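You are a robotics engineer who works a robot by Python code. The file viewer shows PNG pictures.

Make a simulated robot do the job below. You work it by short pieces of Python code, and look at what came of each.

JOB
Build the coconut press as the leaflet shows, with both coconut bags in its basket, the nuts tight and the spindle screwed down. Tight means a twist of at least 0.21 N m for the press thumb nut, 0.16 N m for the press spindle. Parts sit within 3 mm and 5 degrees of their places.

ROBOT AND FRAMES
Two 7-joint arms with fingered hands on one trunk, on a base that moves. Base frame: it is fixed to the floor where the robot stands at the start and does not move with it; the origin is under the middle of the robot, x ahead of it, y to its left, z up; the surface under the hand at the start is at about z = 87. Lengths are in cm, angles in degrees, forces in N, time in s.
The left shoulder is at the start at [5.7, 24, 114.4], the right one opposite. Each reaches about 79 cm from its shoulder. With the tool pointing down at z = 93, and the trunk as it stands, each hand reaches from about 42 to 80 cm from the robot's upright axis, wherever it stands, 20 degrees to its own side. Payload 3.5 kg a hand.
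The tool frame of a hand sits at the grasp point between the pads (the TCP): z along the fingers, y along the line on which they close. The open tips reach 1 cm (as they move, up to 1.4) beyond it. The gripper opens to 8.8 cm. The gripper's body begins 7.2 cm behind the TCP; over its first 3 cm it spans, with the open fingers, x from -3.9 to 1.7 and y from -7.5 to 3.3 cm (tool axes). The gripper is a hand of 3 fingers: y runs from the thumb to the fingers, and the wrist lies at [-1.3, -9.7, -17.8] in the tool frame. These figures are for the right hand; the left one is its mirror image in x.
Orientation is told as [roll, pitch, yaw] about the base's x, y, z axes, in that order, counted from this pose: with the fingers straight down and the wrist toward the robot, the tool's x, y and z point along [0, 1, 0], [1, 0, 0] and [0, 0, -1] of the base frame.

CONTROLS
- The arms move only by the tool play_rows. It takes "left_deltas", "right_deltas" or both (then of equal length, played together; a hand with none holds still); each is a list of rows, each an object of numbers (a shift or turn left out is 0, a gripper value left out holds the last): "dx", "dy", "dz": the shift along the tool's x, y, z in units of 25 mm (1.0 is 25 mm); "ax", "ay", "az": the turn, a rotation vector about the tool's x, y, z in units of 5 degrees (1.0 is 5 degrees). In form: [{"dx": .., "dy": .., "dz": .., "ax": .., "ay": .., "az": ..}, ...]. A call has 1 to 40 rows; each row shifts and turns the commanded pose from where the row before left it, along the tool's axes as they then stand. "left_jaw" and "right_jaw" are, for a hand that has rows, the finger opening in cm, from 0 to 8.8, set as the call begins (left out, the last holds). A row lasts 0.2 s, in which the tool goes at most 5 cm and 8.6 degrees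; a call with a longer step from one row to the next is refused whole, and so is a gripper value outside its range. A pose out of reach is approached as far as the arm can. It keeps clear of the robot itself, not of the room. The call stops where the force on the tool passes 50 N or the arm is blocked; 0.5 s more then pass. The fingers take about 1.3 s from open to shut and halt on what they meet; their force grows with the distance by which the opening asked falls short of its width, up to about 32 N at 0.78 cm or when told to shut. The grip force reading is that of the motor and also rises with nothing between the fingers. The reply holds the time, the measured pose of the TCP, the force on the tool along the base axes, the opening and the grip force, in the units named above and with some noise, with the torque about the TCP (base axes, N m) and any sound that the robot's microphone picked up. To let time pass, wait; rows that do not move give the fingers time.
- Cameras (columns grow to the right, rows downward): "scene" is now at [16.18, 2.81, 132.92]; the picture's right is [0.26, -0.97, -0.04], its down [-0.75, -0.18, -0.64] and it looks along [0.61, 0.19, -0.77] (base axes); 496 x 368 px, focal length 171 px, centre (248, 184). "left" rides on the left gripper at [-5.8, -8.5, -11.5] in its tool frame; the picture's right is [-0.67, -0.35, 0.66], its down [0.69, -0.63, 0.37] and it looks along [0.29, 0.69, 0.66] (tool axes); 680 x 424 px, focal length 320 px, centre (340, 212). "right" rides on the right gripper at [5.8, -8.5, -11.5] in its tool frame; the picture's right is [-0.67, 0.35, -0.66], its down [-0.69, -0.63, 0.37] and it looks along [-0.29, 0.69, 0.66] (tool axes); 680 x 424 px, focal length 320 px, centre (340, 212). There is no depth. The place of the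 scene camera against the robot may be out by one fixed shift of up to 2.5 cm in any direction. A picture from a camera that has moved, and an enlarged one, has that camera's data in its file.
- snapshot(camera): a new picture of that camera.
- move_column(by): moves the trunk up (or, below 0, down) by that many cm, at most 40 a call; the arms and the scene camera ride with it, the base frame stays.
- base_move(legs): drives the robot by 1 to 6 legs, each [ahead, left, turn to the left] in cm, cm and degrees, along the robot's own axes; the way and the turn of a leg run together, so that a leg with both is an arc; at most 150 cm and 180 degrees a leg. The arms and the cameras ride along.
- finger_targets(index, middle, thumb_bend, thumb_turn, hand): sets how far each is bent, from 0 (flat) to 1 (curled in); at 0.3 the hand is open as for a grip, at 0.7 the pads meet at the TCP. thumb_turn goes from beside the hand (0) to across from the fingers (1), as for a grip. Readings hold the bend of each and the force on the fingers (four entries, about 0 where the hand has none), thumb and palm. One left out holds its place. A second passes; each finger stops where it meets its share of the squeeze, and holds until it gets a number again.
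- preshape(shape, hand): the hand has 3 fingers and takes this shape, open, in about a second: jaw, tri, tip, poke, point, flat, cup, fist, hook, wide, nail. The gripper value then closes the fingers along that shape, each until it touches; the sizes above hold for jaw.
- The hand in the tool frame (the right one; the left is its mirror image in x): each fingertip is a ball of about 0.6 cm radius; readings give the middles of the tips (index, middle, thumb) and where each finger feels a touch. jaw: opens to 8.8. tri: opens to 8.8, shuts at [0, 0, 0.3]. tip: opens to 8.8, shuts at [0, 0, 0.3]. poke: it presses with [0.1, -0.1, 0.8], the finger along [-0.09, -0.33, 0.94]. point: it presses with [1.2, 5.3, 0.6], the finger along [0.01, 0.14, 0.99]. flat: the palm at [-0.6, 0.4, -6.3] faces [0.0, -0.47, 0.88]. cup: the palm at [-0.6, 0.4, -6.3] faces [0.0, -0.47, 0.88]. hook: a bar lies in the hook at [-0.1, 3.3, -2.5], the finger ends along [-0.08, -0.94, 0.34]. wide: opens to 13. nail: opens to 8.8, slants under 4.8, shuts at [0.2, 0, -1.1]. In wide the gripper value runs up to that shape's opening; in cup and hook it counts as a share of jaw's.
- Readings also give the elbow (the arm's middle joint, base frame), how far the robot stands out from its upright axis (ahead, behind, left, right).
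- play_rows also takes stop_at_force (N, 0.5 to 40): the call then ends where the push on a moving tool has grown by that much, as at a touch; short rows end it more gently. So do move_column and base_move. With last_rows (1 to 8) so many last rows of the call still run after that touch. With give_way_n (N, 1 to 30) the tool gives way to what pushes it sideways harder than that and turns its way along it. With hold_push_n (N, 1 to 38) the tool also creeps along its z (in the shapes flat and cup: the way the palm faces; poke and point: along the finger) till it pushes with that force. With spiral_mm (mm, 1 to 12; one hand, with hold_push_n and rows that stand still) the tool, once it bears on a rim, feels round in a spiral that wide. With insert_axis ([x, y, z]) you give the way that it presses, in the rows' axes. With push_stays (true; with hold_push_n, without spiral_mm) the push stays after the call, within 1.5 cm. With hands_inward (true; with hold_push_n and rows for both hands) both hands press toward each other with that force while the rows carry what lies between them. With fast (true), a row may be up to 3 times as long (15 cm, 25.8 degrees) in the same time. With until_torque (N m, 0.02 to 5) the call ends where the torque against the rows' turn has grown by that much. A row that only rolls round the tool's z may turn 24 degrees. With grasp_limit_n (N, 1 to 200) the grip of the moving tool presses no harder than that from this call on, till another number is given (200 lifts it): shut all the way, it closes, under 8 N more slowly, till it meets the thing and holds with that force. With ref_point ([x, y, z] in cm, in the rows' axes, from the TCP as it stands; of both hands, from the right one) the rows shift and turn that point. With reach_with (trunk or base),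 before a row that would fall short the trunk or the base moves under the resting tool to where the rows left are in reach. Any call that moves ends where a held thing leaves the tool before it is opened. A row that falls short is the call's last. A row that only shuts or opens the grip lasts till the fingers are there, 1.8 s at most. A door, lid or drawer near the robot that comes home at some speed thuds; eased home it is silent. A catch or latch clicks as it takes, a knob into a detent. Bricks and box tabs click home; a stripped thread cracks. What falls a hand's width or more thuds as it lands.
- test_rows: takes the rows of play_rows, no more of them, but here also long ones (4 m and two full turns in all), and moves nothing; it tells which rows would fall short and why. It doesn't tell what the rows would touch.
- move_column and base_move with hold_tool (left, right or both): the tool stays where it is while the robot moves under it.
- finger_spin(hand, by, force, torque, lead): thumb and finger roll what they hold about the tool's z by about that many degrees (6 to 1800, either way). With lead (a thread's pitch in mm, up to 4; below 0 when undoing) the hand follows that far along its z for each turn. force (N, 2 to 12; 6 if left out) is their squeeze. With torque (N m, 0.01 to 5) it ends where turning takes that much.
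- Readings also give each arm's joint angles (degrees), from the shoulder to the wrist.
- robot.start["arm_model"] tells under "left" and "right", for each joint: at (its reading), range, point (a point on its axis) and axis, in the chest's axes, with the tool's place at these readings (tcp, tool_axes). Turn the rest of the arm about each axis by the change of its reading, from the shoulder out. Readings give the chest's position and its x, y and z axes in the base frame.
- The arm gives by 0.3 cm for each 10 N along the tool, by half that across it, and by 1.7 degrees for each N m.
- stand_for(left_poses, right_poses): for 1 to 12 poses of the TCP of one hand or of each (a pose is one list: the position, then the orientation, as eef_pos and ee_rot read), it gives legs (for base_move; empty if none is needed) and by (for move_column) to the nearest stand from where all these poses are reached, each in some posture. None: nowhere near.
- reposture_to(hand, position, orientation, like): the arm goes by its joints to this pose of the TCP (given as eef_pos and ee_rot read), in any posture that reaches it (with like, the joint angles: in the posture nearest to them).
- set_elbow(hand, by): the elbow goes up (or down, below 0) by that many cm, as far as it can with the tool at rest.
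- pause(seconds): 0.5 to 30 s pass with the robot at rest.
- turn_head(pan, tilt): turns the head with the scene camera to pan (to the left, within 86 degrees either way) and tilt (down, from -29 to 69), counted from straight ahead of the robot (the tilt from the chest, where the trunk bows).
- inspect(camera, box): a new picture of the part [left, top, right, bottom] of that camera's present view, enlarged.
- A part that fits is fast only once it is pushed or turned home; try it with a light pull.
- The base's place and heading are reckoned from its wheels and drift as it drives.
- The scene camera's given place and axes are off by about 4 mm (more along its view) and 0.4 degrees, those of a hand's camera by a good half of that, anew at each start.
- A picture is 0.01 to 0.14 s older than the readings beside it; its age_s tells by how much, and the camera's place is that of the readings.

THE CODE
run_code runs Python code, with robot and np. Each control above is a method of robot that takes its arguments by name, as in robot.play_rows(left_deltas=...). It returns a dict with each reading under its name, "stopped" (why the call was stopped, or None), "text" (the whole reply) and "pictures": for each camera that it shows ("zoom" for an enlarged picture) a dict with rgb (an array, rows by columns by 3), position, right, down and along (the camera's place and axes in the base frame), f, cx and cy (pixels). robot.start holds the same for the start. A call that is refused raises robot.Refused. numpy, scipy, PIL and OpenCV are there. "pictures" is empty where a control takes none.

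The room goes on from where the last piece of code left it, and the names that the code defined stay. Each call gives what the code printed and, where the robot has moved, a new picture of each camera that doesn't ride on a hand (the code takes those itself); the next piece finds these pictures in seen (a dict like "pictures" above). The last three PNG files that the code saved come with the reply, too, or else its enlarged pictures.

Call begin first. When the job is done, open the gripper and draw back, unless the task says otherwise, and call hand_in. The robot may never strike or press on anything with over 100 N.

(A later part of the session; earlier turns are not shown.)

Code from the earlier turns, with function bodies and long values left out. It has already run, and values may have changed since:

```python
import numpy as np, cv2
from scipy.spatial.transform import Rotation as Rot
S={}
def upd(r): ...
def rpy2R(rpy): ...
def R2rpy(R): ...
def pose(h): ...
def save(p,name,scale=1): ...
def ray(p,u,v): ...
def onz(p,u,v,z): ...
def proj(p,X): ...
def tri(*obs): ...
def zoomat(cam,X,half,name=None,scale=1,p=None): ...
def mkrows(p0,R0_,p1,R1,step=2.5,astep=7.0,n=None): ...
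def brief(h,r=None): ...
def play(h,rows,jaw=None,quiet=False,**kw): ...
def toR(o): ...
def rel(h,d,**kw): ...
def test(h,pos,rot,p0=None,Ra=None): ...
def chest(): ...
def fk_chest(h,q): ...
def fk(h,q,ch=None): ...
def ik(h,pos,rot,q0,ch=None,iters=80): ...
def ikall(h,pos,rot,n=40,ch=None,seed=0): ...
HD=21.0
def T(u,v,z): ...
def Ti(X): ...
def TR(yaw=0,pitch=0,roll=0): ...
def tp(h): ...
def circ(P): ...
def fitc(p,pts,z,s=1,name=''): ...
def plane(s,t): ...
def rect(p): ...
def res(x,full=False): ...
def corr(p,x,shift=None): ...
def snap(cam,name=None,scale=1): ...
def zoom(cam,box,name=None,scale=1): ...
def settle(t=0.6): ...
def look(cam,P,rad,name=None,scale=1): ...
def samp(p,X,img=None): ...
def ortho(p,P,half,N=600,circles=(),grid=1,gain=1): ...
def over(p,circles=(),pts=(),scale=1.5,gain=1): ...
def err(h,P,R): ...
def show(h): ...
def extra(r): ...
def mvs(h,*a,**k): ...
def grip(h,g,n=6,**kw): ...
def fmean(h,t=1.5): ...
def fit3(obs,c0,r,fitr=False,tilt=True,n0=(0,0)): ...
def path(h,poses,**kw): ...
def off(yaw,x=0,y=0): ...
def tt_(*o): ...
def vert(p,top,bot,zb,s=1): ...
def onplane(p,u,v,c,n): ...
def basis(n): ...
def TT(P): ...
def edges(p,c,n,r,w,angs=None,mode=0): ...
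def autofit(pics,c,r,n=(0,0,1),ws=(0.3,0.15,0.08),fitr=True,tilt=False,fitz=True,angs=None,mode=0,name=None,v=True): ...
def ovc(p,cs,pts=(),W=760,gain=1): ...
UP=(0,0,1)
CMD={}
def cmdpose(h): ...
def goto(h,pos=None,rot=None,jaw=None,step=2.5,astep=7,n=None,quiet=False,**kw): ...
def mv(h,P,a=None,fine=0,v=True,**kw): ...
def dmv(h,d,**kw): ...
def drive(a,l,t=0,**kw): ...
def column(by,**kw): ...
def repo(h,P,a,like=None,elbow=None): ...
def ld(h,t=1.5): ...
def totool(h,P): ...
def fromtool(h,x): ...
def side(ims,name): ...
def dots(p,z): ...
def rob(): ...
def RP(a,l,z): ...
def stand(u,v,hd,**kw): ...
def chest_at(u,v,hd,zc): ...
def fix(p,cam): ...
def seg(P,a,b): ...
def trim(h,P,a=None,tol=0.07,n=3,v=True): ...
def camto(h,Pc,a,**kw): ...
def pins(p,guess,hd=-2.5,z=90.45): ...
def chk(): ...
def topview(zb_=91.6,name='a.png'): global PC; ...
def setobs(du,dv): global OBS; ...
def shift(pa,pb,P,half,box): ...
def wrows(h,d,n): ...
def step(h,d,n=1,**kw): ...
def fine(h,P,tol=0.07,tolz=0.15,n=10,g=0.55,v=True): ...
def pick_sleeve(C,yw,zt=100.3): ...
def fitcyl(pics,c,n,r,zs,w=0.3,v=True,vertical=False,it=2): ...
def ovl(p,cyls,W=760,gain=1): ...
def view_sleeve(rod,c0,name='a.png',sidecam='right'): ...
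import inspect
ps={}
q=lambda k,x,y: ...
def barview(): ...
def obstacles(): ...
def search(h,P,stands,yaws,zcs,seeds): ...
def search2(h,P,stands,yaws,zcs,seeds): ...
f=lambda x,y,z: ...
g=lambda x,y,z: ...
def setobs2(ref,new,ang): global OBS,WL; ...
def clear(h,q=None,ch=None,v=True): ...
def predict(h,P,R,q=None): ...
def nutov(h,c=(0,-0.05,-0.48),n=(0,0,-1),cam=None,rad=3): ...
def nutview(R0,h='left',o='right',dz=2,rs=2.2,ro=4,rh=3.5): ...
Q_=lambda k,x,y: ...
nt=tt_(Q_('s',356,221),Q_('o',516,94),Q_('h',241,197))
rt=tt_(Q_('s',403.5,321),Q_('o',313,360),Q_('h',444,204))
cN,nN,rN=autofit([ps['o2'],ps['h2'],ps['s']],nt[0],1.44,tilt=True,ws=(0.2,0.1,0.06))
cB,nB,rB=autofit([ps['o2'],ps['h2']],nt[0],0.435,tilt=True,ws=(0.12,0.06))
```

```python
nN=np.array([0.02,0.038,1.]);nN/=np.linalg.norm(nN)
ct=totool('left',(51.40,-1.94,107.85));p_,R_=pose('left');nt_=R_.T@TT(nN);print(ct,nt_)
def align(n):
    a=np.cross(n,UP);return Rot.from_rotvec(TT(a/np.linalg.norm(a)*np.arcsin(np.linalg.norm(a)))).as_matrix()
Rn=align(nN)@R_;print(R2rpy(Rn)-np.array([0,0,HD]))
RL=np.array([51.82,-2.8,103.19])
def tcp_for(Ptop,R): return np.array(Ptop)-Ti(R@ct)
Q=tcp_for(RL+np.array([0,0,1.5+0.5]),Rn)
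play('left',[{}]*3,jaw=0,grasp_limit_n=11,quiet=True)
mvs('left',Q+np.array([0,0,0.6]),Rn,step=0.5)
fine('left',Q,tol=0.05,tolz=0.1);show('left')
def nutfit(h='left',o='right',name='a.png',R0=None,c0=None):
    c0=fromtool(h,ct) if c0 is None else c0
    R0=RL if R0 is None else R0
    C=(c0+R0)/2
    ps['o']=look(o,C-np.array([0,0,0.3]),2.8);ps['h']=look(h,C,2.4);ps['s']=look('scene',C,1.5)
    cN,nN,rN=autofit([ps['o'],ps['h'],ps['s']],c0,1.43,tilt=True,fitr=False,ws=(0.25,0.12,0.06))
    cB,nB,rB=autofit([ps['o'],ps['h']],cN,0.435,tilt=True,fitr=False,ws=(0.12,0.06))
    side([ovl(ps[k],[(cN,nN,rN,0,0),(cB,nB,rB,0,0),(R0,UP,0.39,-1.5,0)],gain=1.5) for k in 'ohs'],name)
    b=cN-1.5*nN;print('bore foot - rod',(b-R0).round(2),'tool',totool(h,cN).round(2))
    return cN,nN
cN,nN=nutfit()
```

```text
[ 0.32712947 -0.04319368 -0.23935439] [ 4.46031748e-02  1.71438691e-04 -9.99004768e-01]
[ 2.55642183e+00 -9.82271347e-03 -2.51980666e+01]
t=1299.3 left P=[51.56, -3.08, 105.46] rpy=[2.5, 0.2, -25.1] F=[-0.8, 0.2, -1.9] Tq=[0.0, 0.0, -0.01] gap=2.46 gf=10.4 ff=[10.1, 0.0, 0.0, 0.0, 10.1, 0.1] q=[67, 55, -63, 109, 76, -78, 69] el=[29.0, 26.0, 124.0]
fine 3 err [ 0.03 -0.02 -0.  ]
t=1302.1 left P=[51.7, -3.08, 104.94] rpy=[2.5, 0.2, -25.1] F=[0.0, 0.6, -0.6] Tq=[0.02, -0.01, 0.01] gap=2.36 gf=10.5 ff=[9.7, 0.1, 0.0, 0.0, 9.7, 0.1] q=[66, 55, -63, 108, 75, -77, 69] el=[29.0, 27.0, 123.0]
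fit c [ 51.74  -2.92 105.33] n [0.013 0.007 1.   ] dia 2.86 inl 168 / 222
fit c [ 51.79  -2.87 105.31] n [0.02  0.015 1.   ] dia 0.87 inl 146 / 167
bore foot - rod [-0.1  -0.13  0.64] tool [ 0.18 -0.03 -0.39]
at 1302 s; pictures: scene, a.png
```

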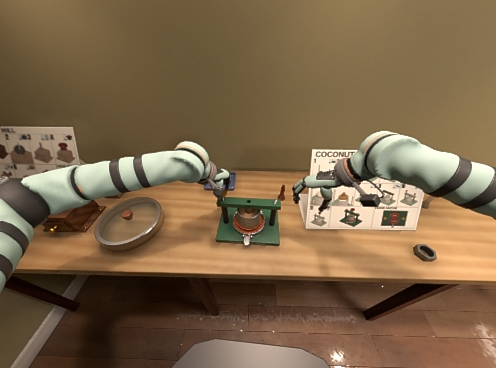

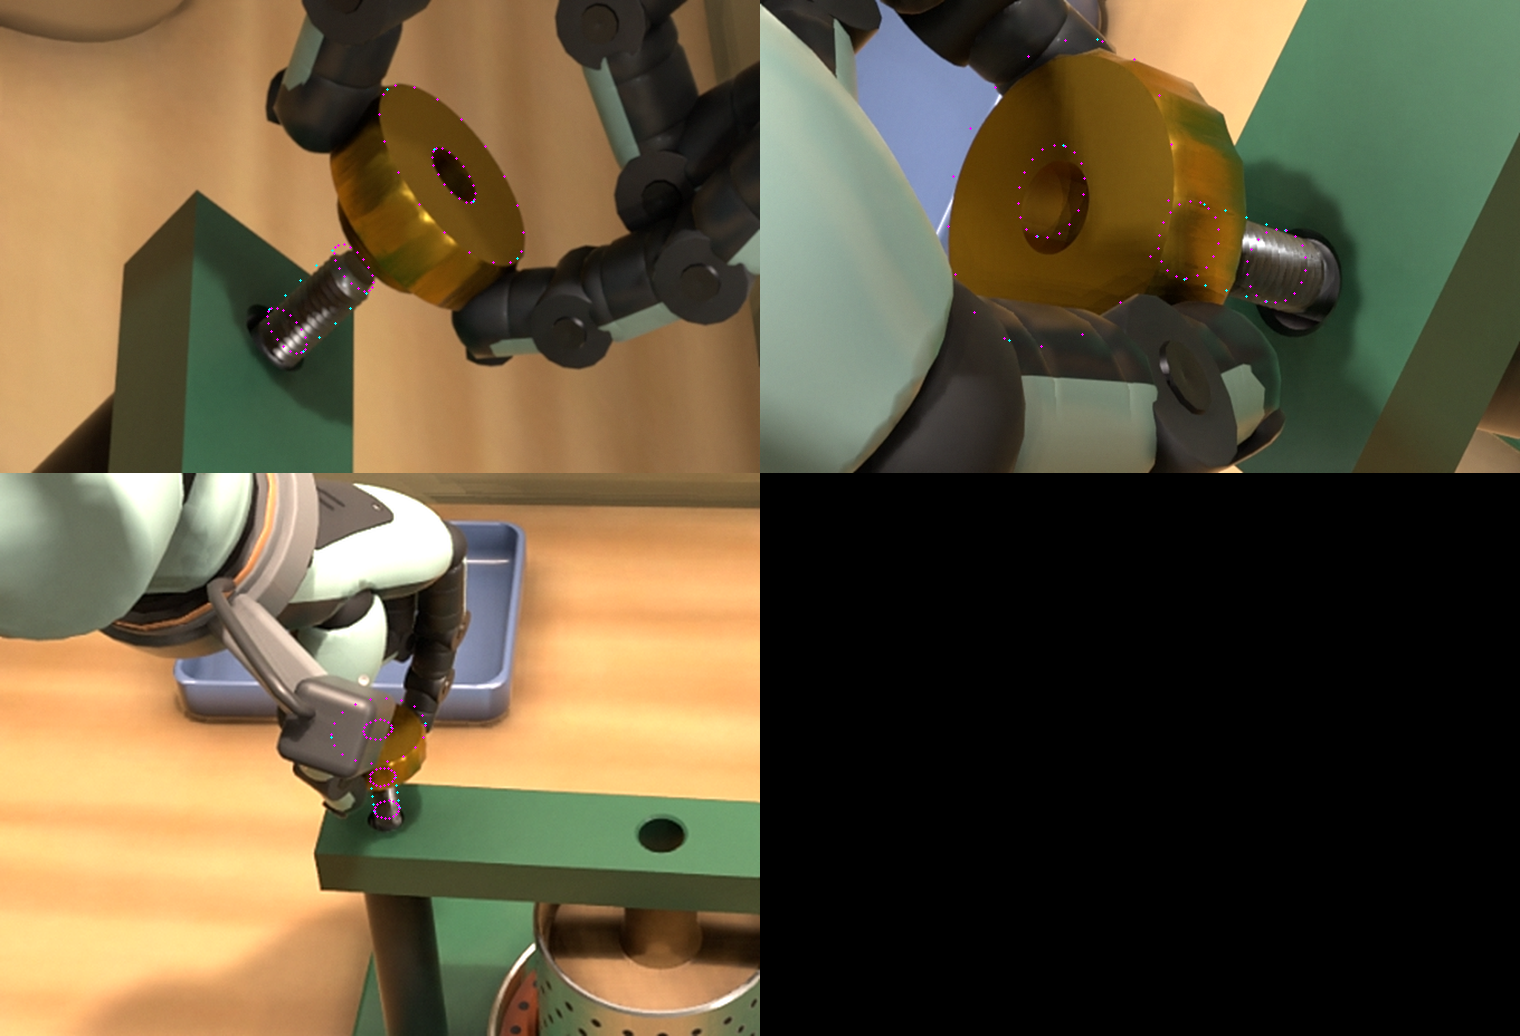

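```python
Q=Ti(pose('left')[0])+np.array([0.1,0.06,0])
fine('left',Q,tol=0.05,tolz=0.12)
for k in range(7):
    r=step('left',(0,0,-0.2),2,stop_at_force=2.5);settle(0.7);print(tp('left')[0],Ti(S['left_mean force']).round(1))
    if r['stopped'] or Ti(S['left_mean force'])[2]>1: break
    e=Q[:2]-Ti(pose('left')[0])[:2]
    if np.linalg.norm(e)>0.12: fine('left',(*Q[:2],Ti(pose('left')[0])[2]),tol=0.08,tolz=0.3,n=3)
ld('left',1);cN,nN=nutfit()
```

```text
fine 6 err [-0.03  0.    0.07]
[ 51.88  -3.04 104.66] [ 0.3  0.  -0.6]
[ 51.78  -2.99 104.3 ] [-0.2 -0.1 -0.4]
[ 51.93  -2.96 104.28] [-0.   0.  -0.6]
fine 2 err [ 0.02  0.03 -0.07]
[ 51.86  -3.12 103.94] [-0.4  0.4 -0.6]
[ 51.82  -3.11 103.86] [ 0.6  0.6 -0.3]
[ 51.85  -2.96 103.62] [ 0.3  0.  -0.6]
[ 51.94  -3.05 103.47] [-0.2  0.  -0.2]
fine 1 err [-0.04  0.02 -0.09]
meanF [ 0.26  0.46 -0.9 ] Tq [0.   0.01 0.01] ff [10.4, 0.0, 0.0, 0.0, 10.1, 0.1] touch [[0.01, 1.34, 0.4], None, [0.02, -1.6, 0.29]]
fit c [ 51.81  -2.9  103.8 ] n [ 0.022 -0.029  0.999] dia 2.86 inl 172 / 234
fit c [ 51.82  -2.84 103.77] n [-0.059 -0.012  0.998] dia 0.87 inl 127 / 162
bore foot - rod [-0.05 -0.06 -0.89] tool [ 0.12 -0.1  -0.23]
at 1322 s; pictures: scene, a.png
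```

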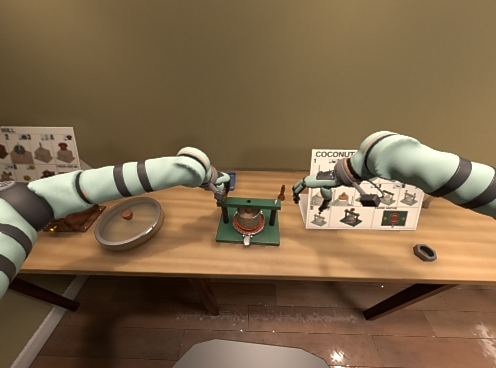

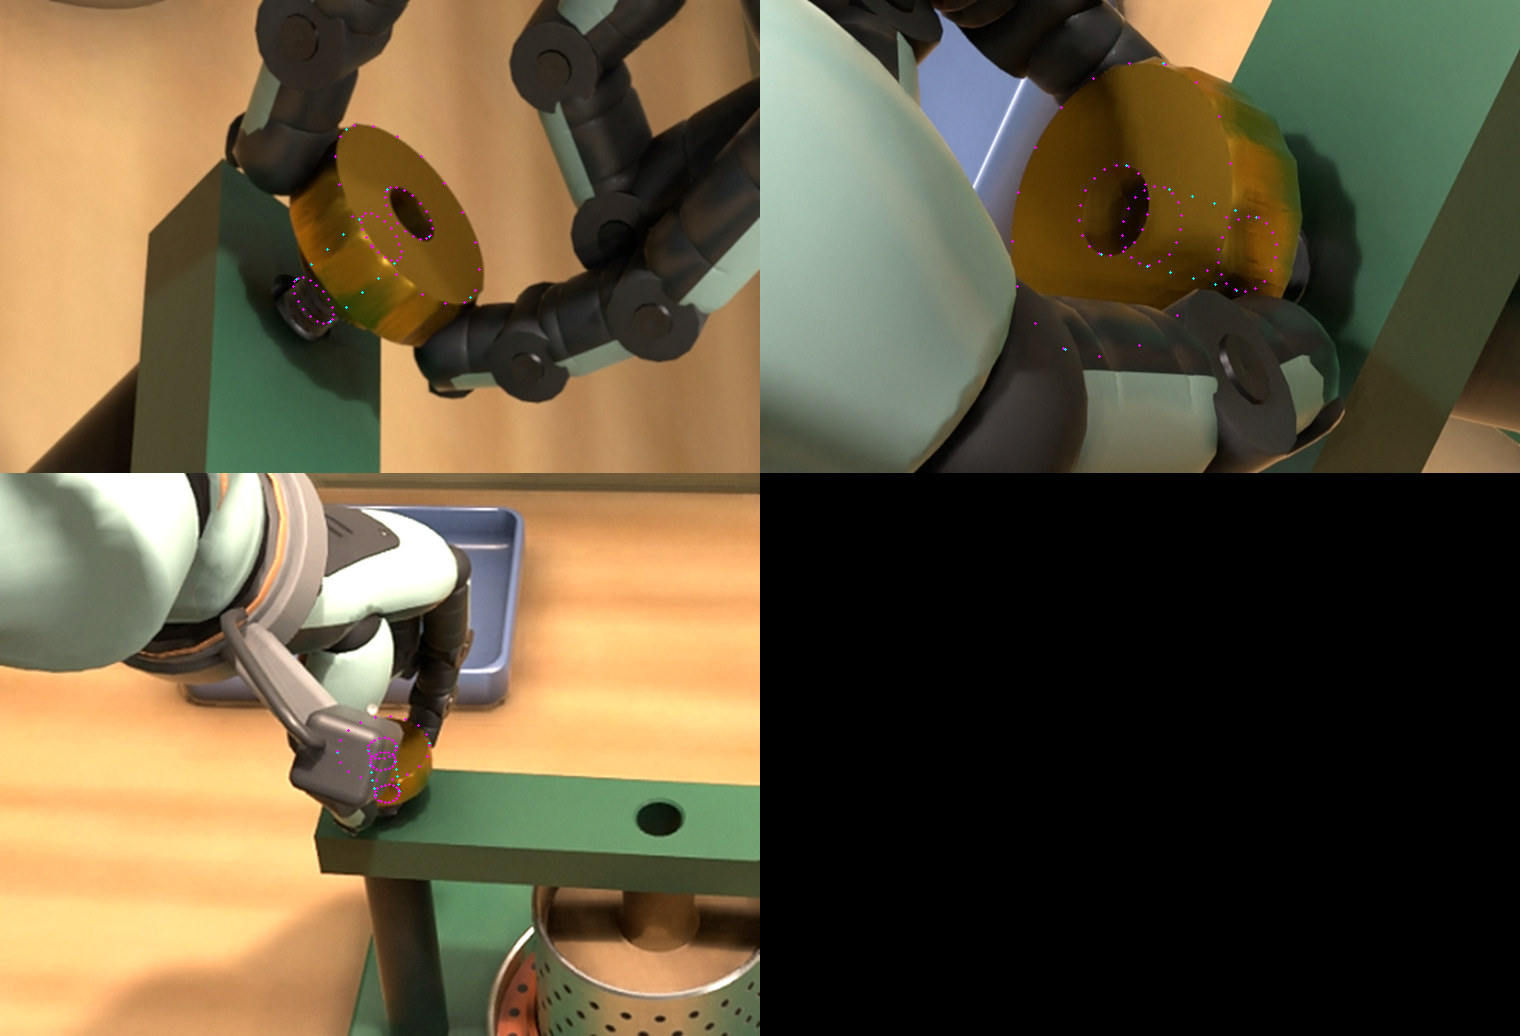

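```python
for k in range(7):
    r=step('left',(0,0,-0.15),2,stop_at_force=2.5);settle(1.0);print(tp('left')[0],Ti(S['left_mean force']).round(1))
    if r['stopped'] or Ti(S['left_mean force'])[2]>1: break
ld('left',1);cN,nN=nutfit()
```

```text
[ 51.86  -3.11 103.3 ] [ 0.8 -0.8 -0.2]
   !! stopped in row 2 (left hand): the force on the tool changed by as much as was asked; the commanded pose now lies on the row's line, as far along as the tool got
[ 51.69  -3.06 103.07] [ 2.8 -0.6 -1.1]
meanF [ 2.74 -1.21 -0.91] Tq [-0.01  0.01 -0.04] ff [12.0, 0.0, 0.0, 0.0, 9.2, 0.0] touch [[0.0, 1.5, 0.33], None, [-0.06, -1.47, 0.16]]
fit c [ 51.86  -2.8  103.39] n [ 0.001 -0.033  0.999] dia 2.86 inl 173 / 230
fit c [ 51.93  -2.72 103.37] n [-0.01  -0.003  1.   ] dia 0.87 inl 128 / 150
bore foot - rod [ 0.04  0.05 -1.3 ] tool [ 0.32  0.04 -0.3 ]
at 1327 s; pictures: scene, a.png
```

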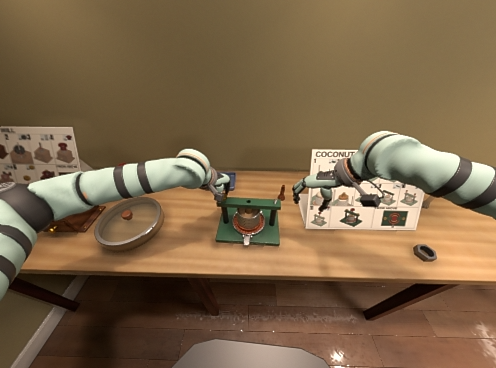

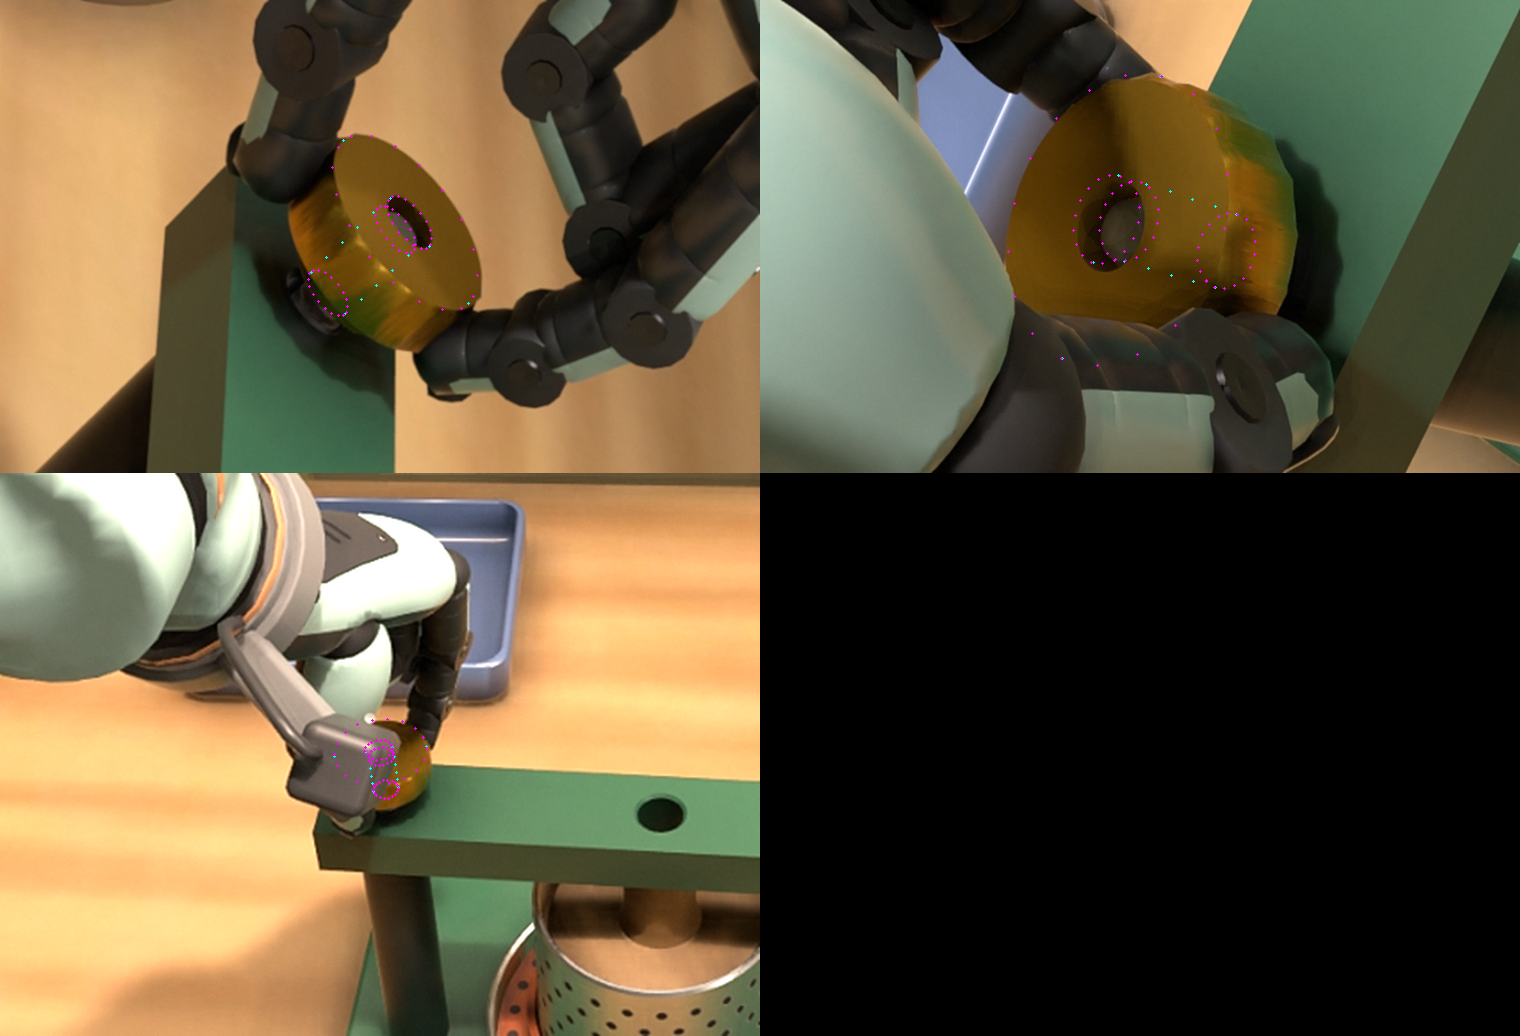

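```python
step('left',(0.12,0,0));settle(0.8);print(tp('left')[0],Ti(S['left_mean force']).round(1))
for k in range(6):
    r=step('left',(0,0,-0.12),1);settle(1.0);F=Ti(S['left_mean force']);print(tp('left')[0],F.round(1))
    if F[2]>1.2: break
ld('left',1);cN,nN=nutfit()
```

```text
[ 51.77  -3.03 103.17] [ 0.7 -1.7 -1. ]
[ 51.78  -3.07 103.13] [ 0.1 -0.5  0.3]
[ 51.81  -3.1  103.03] [-0.2  0.2  2.8]
meanF [-0.42  0.1   2.36] Tq [0.01 0.03 0.  ] ff [10.4, 0.0, 0.0, 0.0, 11.0, 0.0] touch [[0.06, 1.41, 0.31], None, [0.03, -1.58, 0.36]]
fit c [ 51.81  -2.91 103.47] n [-0.005 -0.009  1.   ] dia 2.86 inl 171 / 229
fit c [ 51.82  -2.93 103.48] n [0.003 0.002 1.   ] dia 0.87 inl 148 / 163
bore foot - rod [-0.   -0.1  -1.22] tool [ 0.19 -0.08 -0.43]
at 1332 s; pictures: scene, a.png
```

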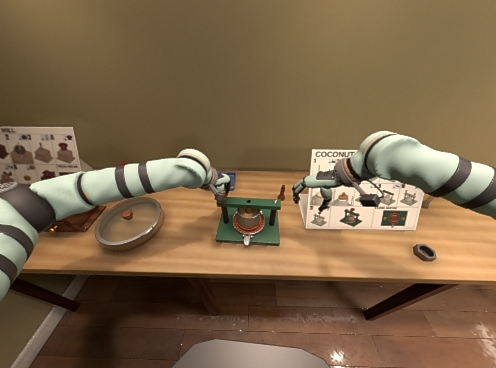

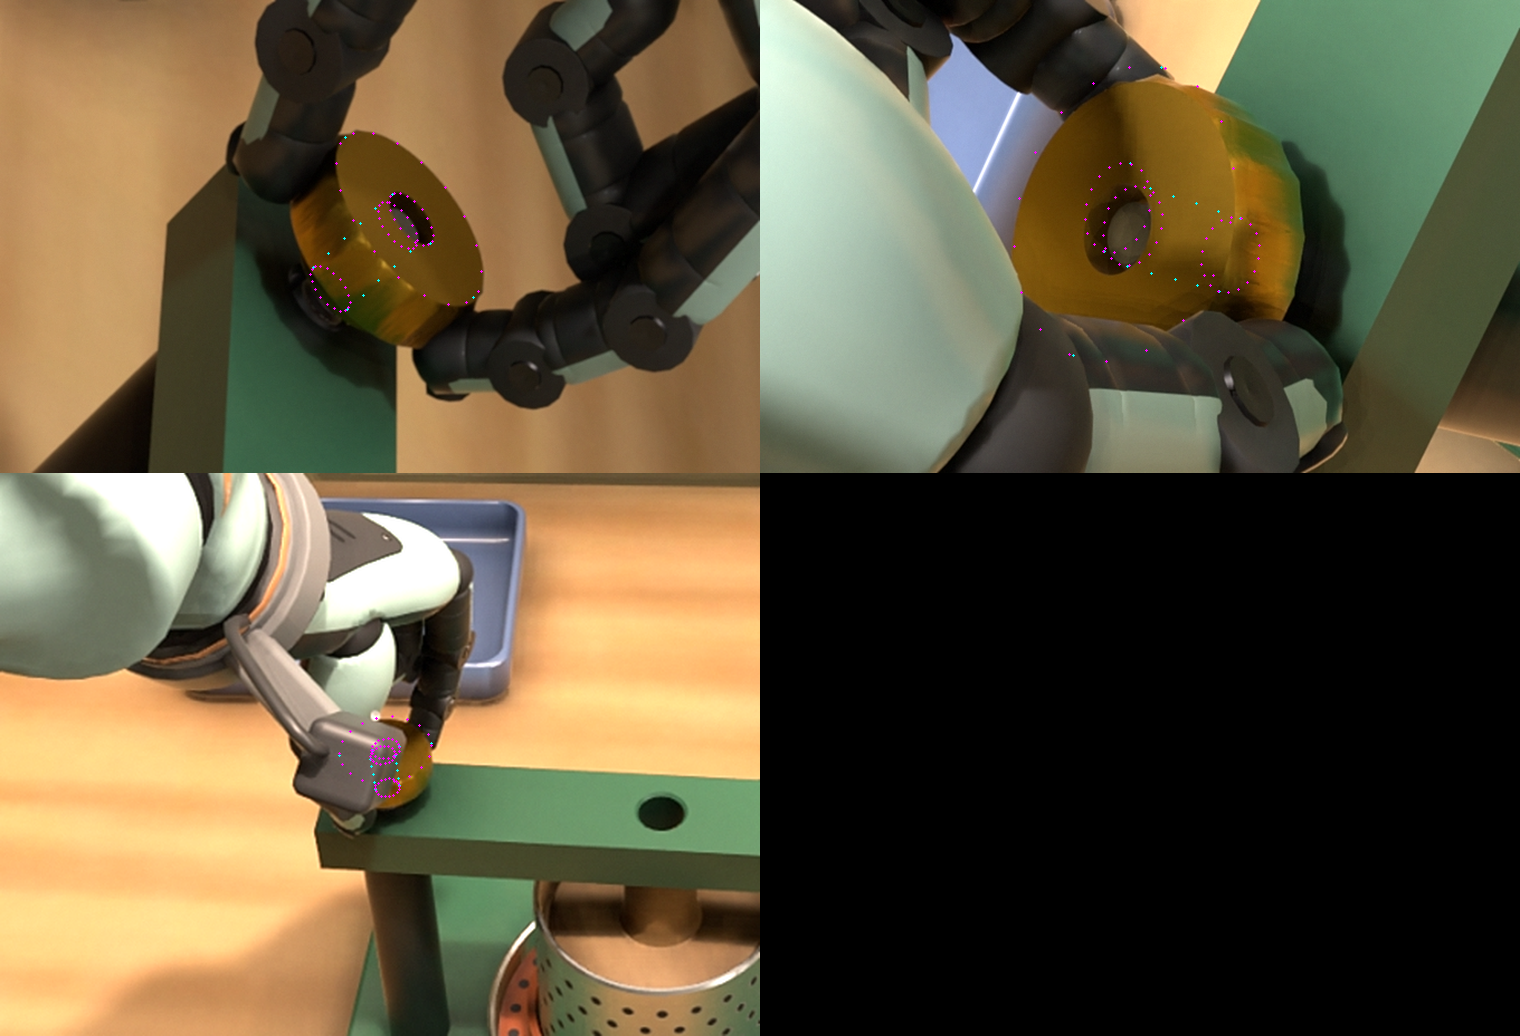

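```python
grip('left',3.9,n=4);settle(0.5)
yw=-25
Pc=np.array([51.82,-2.86])+off(yw,y=0.07)
mvs('left',(*Pc,103.2),yw,step=0.2)
fine('left',(*Pc,103.15),tol=0.05,tolz=0.08)
ct=totool('left',(51.82,-2.85,103.42))
cN,nN=nutfit(name='b.png')
r=upd(robot.finger_spin(hand='left',by=360,force=6,torque=0.12,lead=1.25));CMD.pop('left',None);print(r['text'])
settle(0.6);cN,nN=nutfit(c0=np.array([51.82,-2.85,103.3]))
```

```text
t=1334.1 left P=[51.83, -3.11, 102.97] rpy=[2.4, 0.2, -25.3] F=[-0.3, -0.1, 0.2] Tq=[0.01, 0.01, 0.02] gap=3.89 gf=0.0 ff=[0.1, 0.0, 0.0, 0.0, 0.0, 0.0] q=[64, 54, -64, 107, 71, -75, 68] el=[29.0, 27.0, 122.0]
   tips [[0.1, 2.51, 0.3], [0.69, -0.33, -4.05], [0.0, -2.6, 0.29]]
t=1336.0 left P=[52.03, -2.74, 103.06] rpy=[0.0, -0.1, -25.2] F=[0.3, 0.4, 0.5] Tq=[-0.02, -0.02, 0.0] gap=3.89 gf=0.0 ff=[0.0, 0.1, 0.0, 0.0, 0.1, 0.1] q=[63, 55, -62, 107, 73, -72, 66] el=[29.0, 27.0, 122.0]
fine 5 err [-0.02 -0.02 -0.06]
fit c [ 51.74  -2.8  103.41] n [-0.057 -0.004  0.998] dia 2.86 inl 174 / 223
fit c [ 51.74  -2.74 103.4 ] n [-0.022 -0.001  1.   ] dia 0.87 inl 121 / 148
bore foot - rod [ 0.01  0.01 -1.27] tool [-0.   -0.18 -0.2 ]
time: 1369.1
left_eef_pos: [49.49, 15.76, 103.16]
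left_ee_rot: [0.1, -0.1, -4.1]
left_ft_force: [0.5, 0.3, -0.5]
left_mean force: [0.37, -0.19, 0.01]
left_ft_torque: [0.01, -0.01, -0.01]
left_finger_gap: 3.43
left_finger_force: 0.0
left_shape: tip
left_bend: [0.55, 0.95, 0.53, 1.0]
left_finger forces: [0.1, 0.0, 0.0, 0.0, 0.1, 0.0]
left_fingertips: [[-0.01, 2.17, 0.31], [0.72, -0.28, -4.22], [0.1, -2.52, 0.2]]
left_joint angles: [63.2, 54.5, -62.5, 106.6, 72.5, -72.6, 66.6]
left_elbow: [17.2, 35.58, 122.12]
right_eef_pos: [51.23, -10.36, 109.88]
right_ee_rot: [0.0, 0.1, 83.2]
right_ft_force: [-1.0, 0.5, -0.2]
right_mean force: [-0.01, -0.14, -0.11]
right_ft_torque: [0.0, 0.01, -0.05]
right_finger_gap: 4.97
right_finger_force: 0.0
right_shape: tri
right_bend: [0.47, 0.47, 0.47, 1.0]
right_finger forces: [0.1, 0.0, 0.1, 0.0, 0.0, 0.0]
right_fingertips: [[0.71, 3.12, 0.42], [-0.68, 3.11, 0.36], [0.01, -3.2, 0.25]]
right_joint angles: [63.2, 62.5, -52.7, 113.4, 106.6, -70.5, 16.7]
right_elbow: [43.47, -47.97, 124.9]
trunk travel left (down, up): [-34.4, 11.0]
robot x, y, heading: [5.0, -13.28, 19.3]
stands out: [55.3, 25.5, 48.8, 52.0]
chest position: [3.75, -13.86, 126.97]
chest axes: [[0.9445, 0.3265, -0.0366], [-0.3268, 0.9451, 0.0001], [0.0347, 0.0118, 0.9993]]
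head pan, tilt: [4.9, 40.0]
fingers rolled: 360.0
strokes: 13
fit c [ 51.85  -2.82 103.27] n [-0.01  -0.003  1.   ] dia 2.86 inl 180 / 226
fit c [ 51.87  -2.74 103.25] n [-0.034  0.065  0.997] dia 0.87 inl 161 / 169
bore foot - rod [ 0.04 -0.02 -1.42] tool [ 0.19 -0.09 -0.11]
at 1370 s; pictures: scene, b.png, a.png
```

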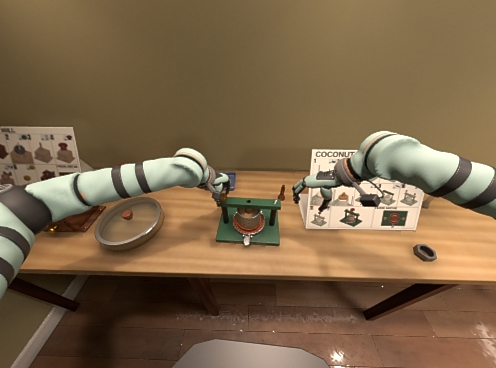

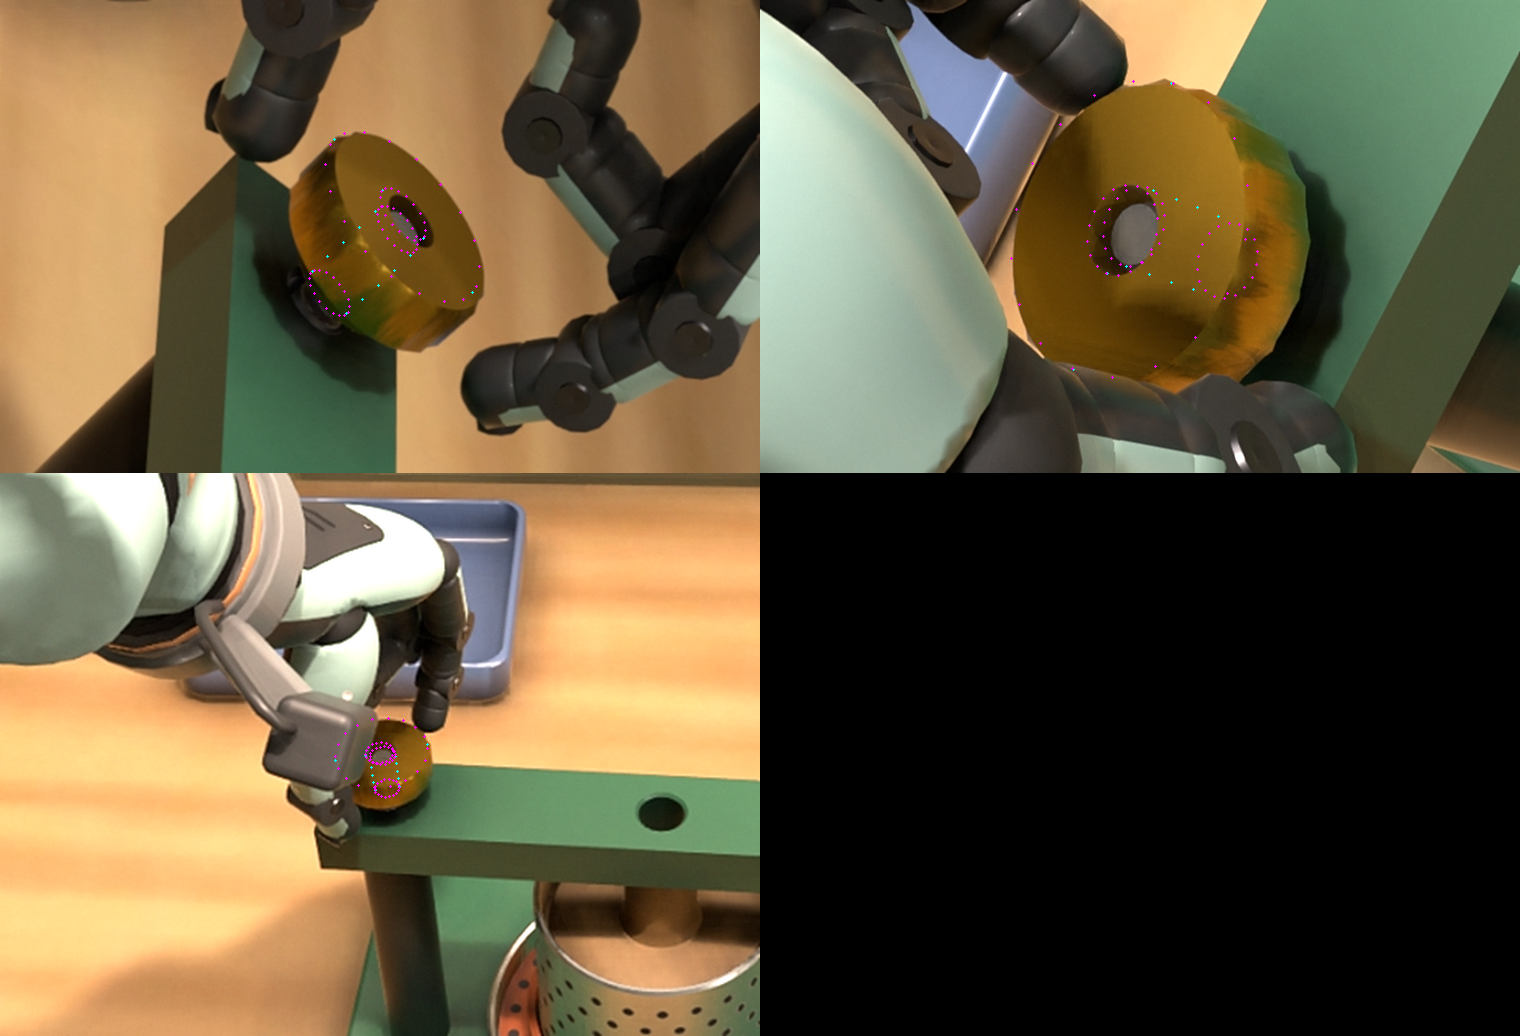

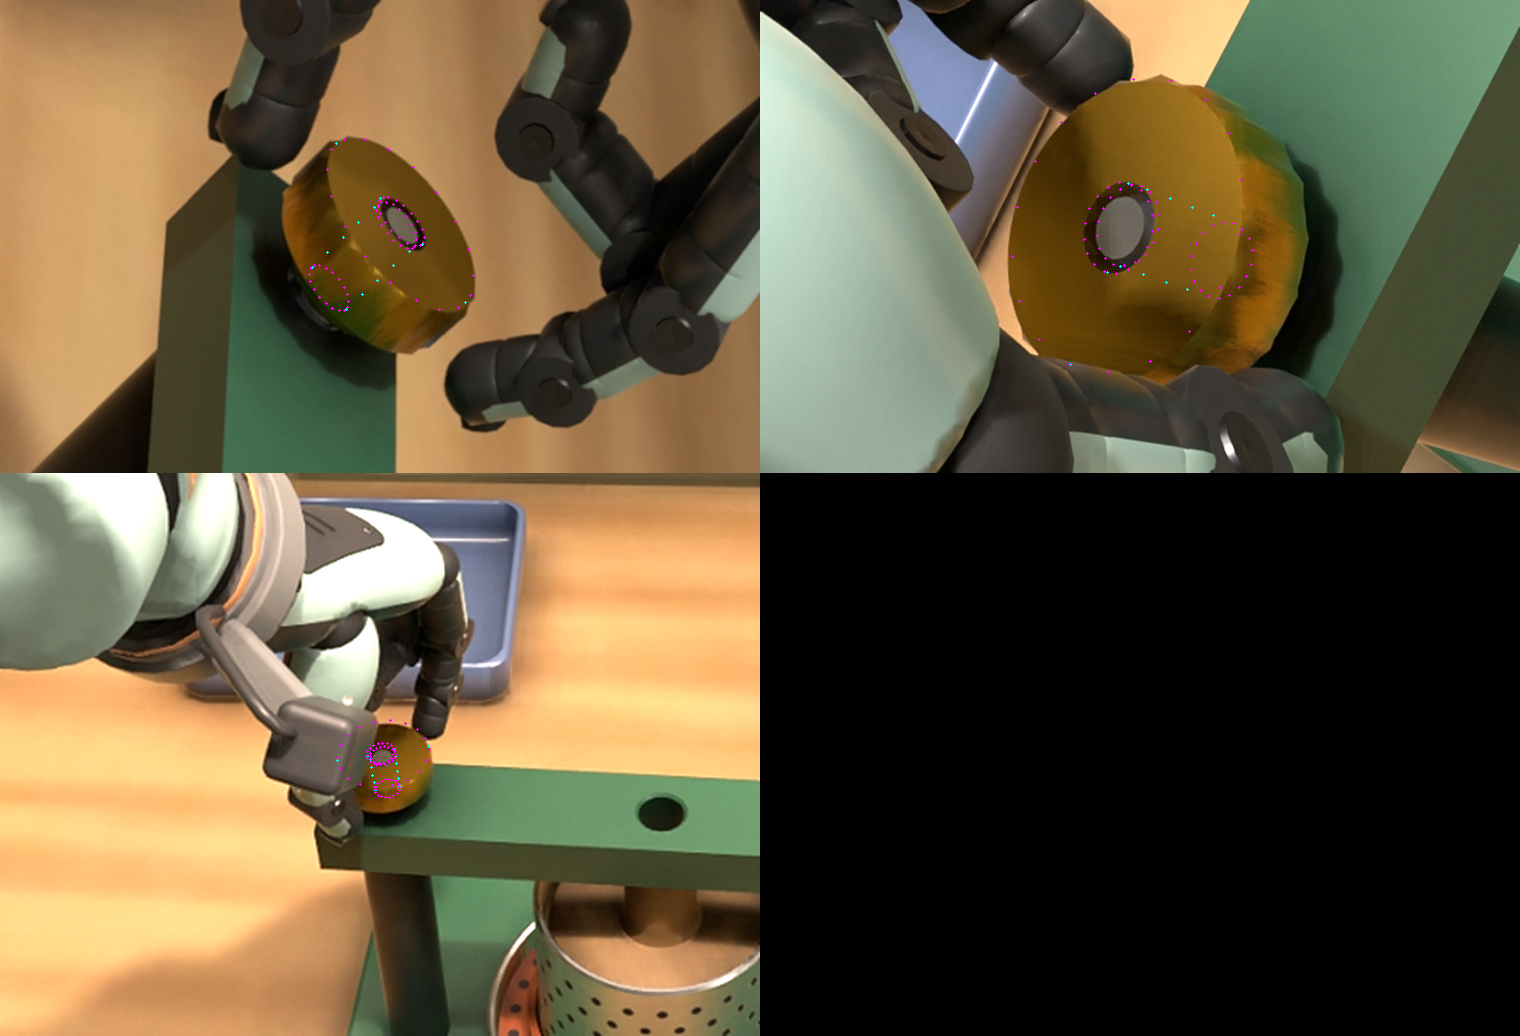

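```python
def spin(h,by,**kw):
    r=upd(robot.finger_spin(hand=h,by=by,**kw));CMD.pop(h,None);extra(r);settle(0.6);show(h);return r
fine('left',(*Pc,103.0),tol=0.06,tolz=0.08)
r=spin('left',720,force=6,torque=0.1,lead=1.35)
cN,nN=nutfit(c0=np.array([51.82,-2.85,103.0]))
```

```text
fine 9 err [ 0.01 -0.05 -0.07]
   !! fingers rolled: 719.0 | strokes: 21
t=1424.3 left P=[51.9, -2.93, 102.7] rpy=[0.1, -0.1, -25.1] F=[0.4, 0.4, 0.5] Tq=[0.01, 0.02, 0.01] gap=3.58 gf=0.0 ff=[0.0, 0.1, 0.1, 0.0, 0.0, 0.0] q=[63, 54, -63, 107, 72, -72, 67] el=[28.0, 27.0, 122.0]
fit c [ 51.74  -2.83 102.9 ] n [-0.024 -0.025  0.999] dia 2.86 inl 167 / 231
fit c [ 51.68  -2.82 102.95] n [0.013 0.032 0.999] dia 0.87 inl 123 / 159
bore foot - rod [-0.05  0.01 -1.79] tool [ 0.03 -0.19 -0.2 ]
at 1424 s; pictures: scene, a.png
```

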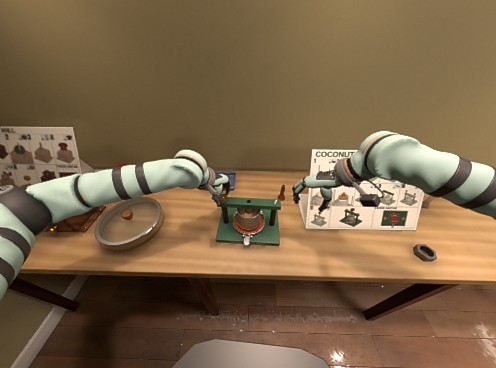

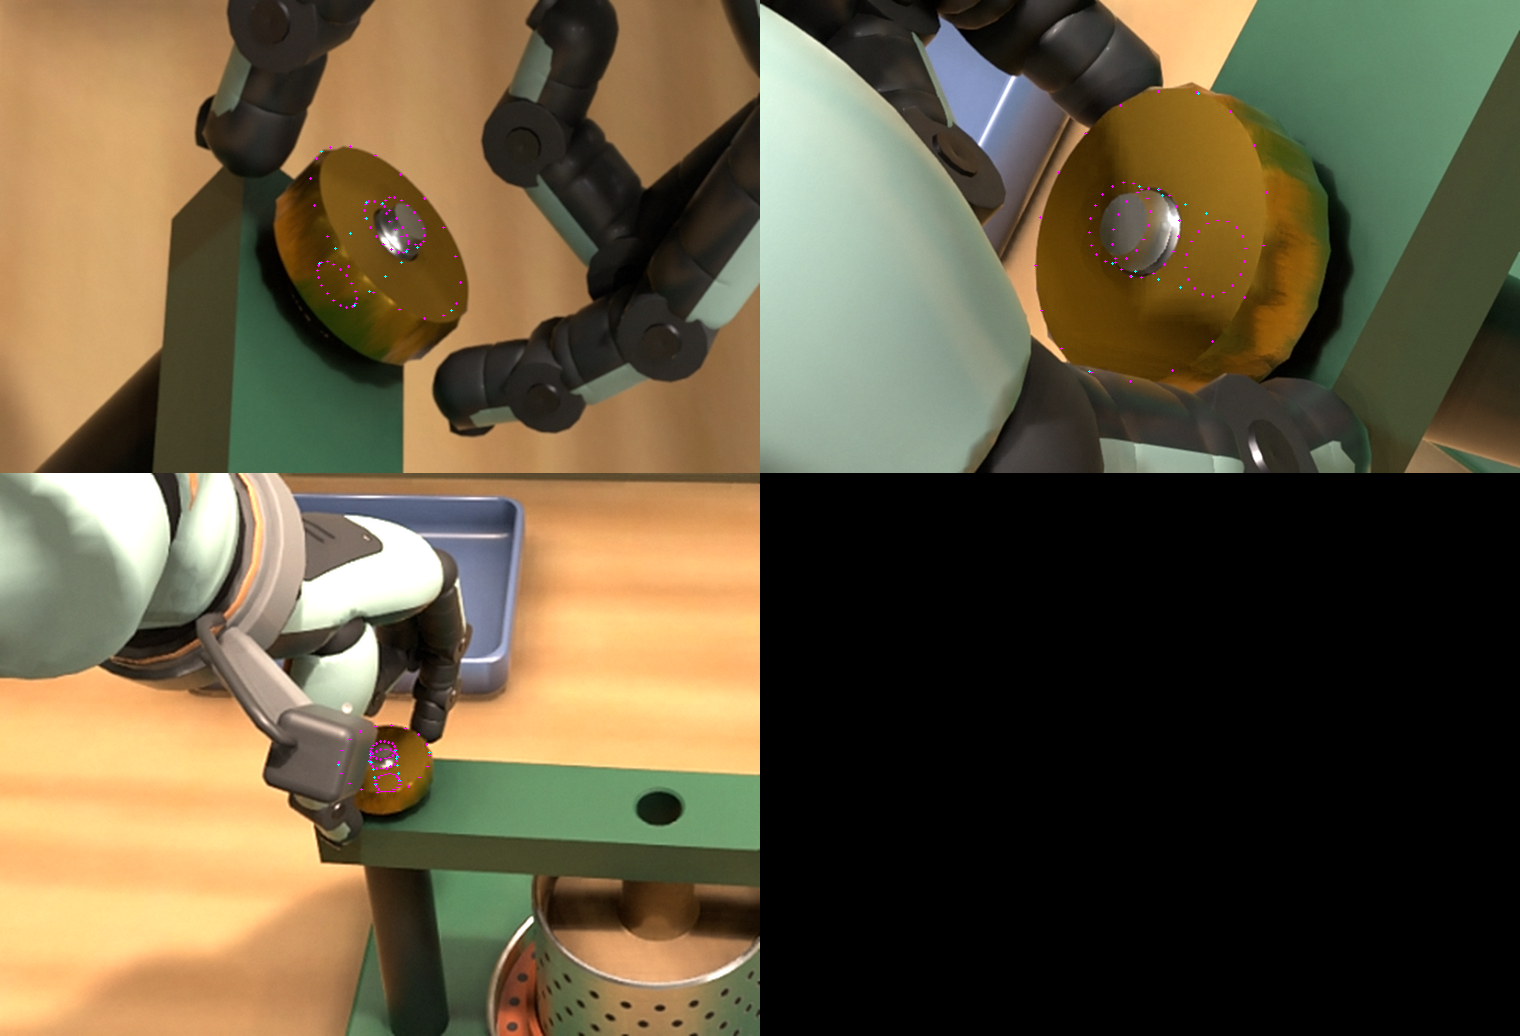

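```python
r=spin('left',720,force=7,torque=0.1,lead=1.35)
cN,nN=nutfit(c0=np.array([51.82,-2.85,102.85]))
```

```text
!! fingers rolled: 68.0 | strokes: 2 | stopped: the twist at the wrist rose to the torque asked for
t=1432.1 left P=[51.88, -2.93, 102.69] rpy=[0.2, 0.0, -24.9] F=[-0.0, -0.4, -0.5] Tq=[-0.0, -0.03, 0.03] gap=3.4 gf=0.2 ff=[0.0, 0.0, 0.0, 0.0, 0.0, 0.1] q=[63, 54, -63, 107, 72, -72, 67] el=[28.0, 27.0, 122.0]
fit c [ 51.8   -2.75 102.86] n [-0.051 -0.015  0.999] dia 2.86 inl 160 / 225
fit c [ 51.93  -2.68 102.81] n [0.04  0.026 0.999] dia 0.87 inl 140 / 169
bore foot - rod [ 0.05  0.07 -1.82] tool [ 0.13 -0.15 -0.17]
at 1432 s; pictures: scene, a.png
```

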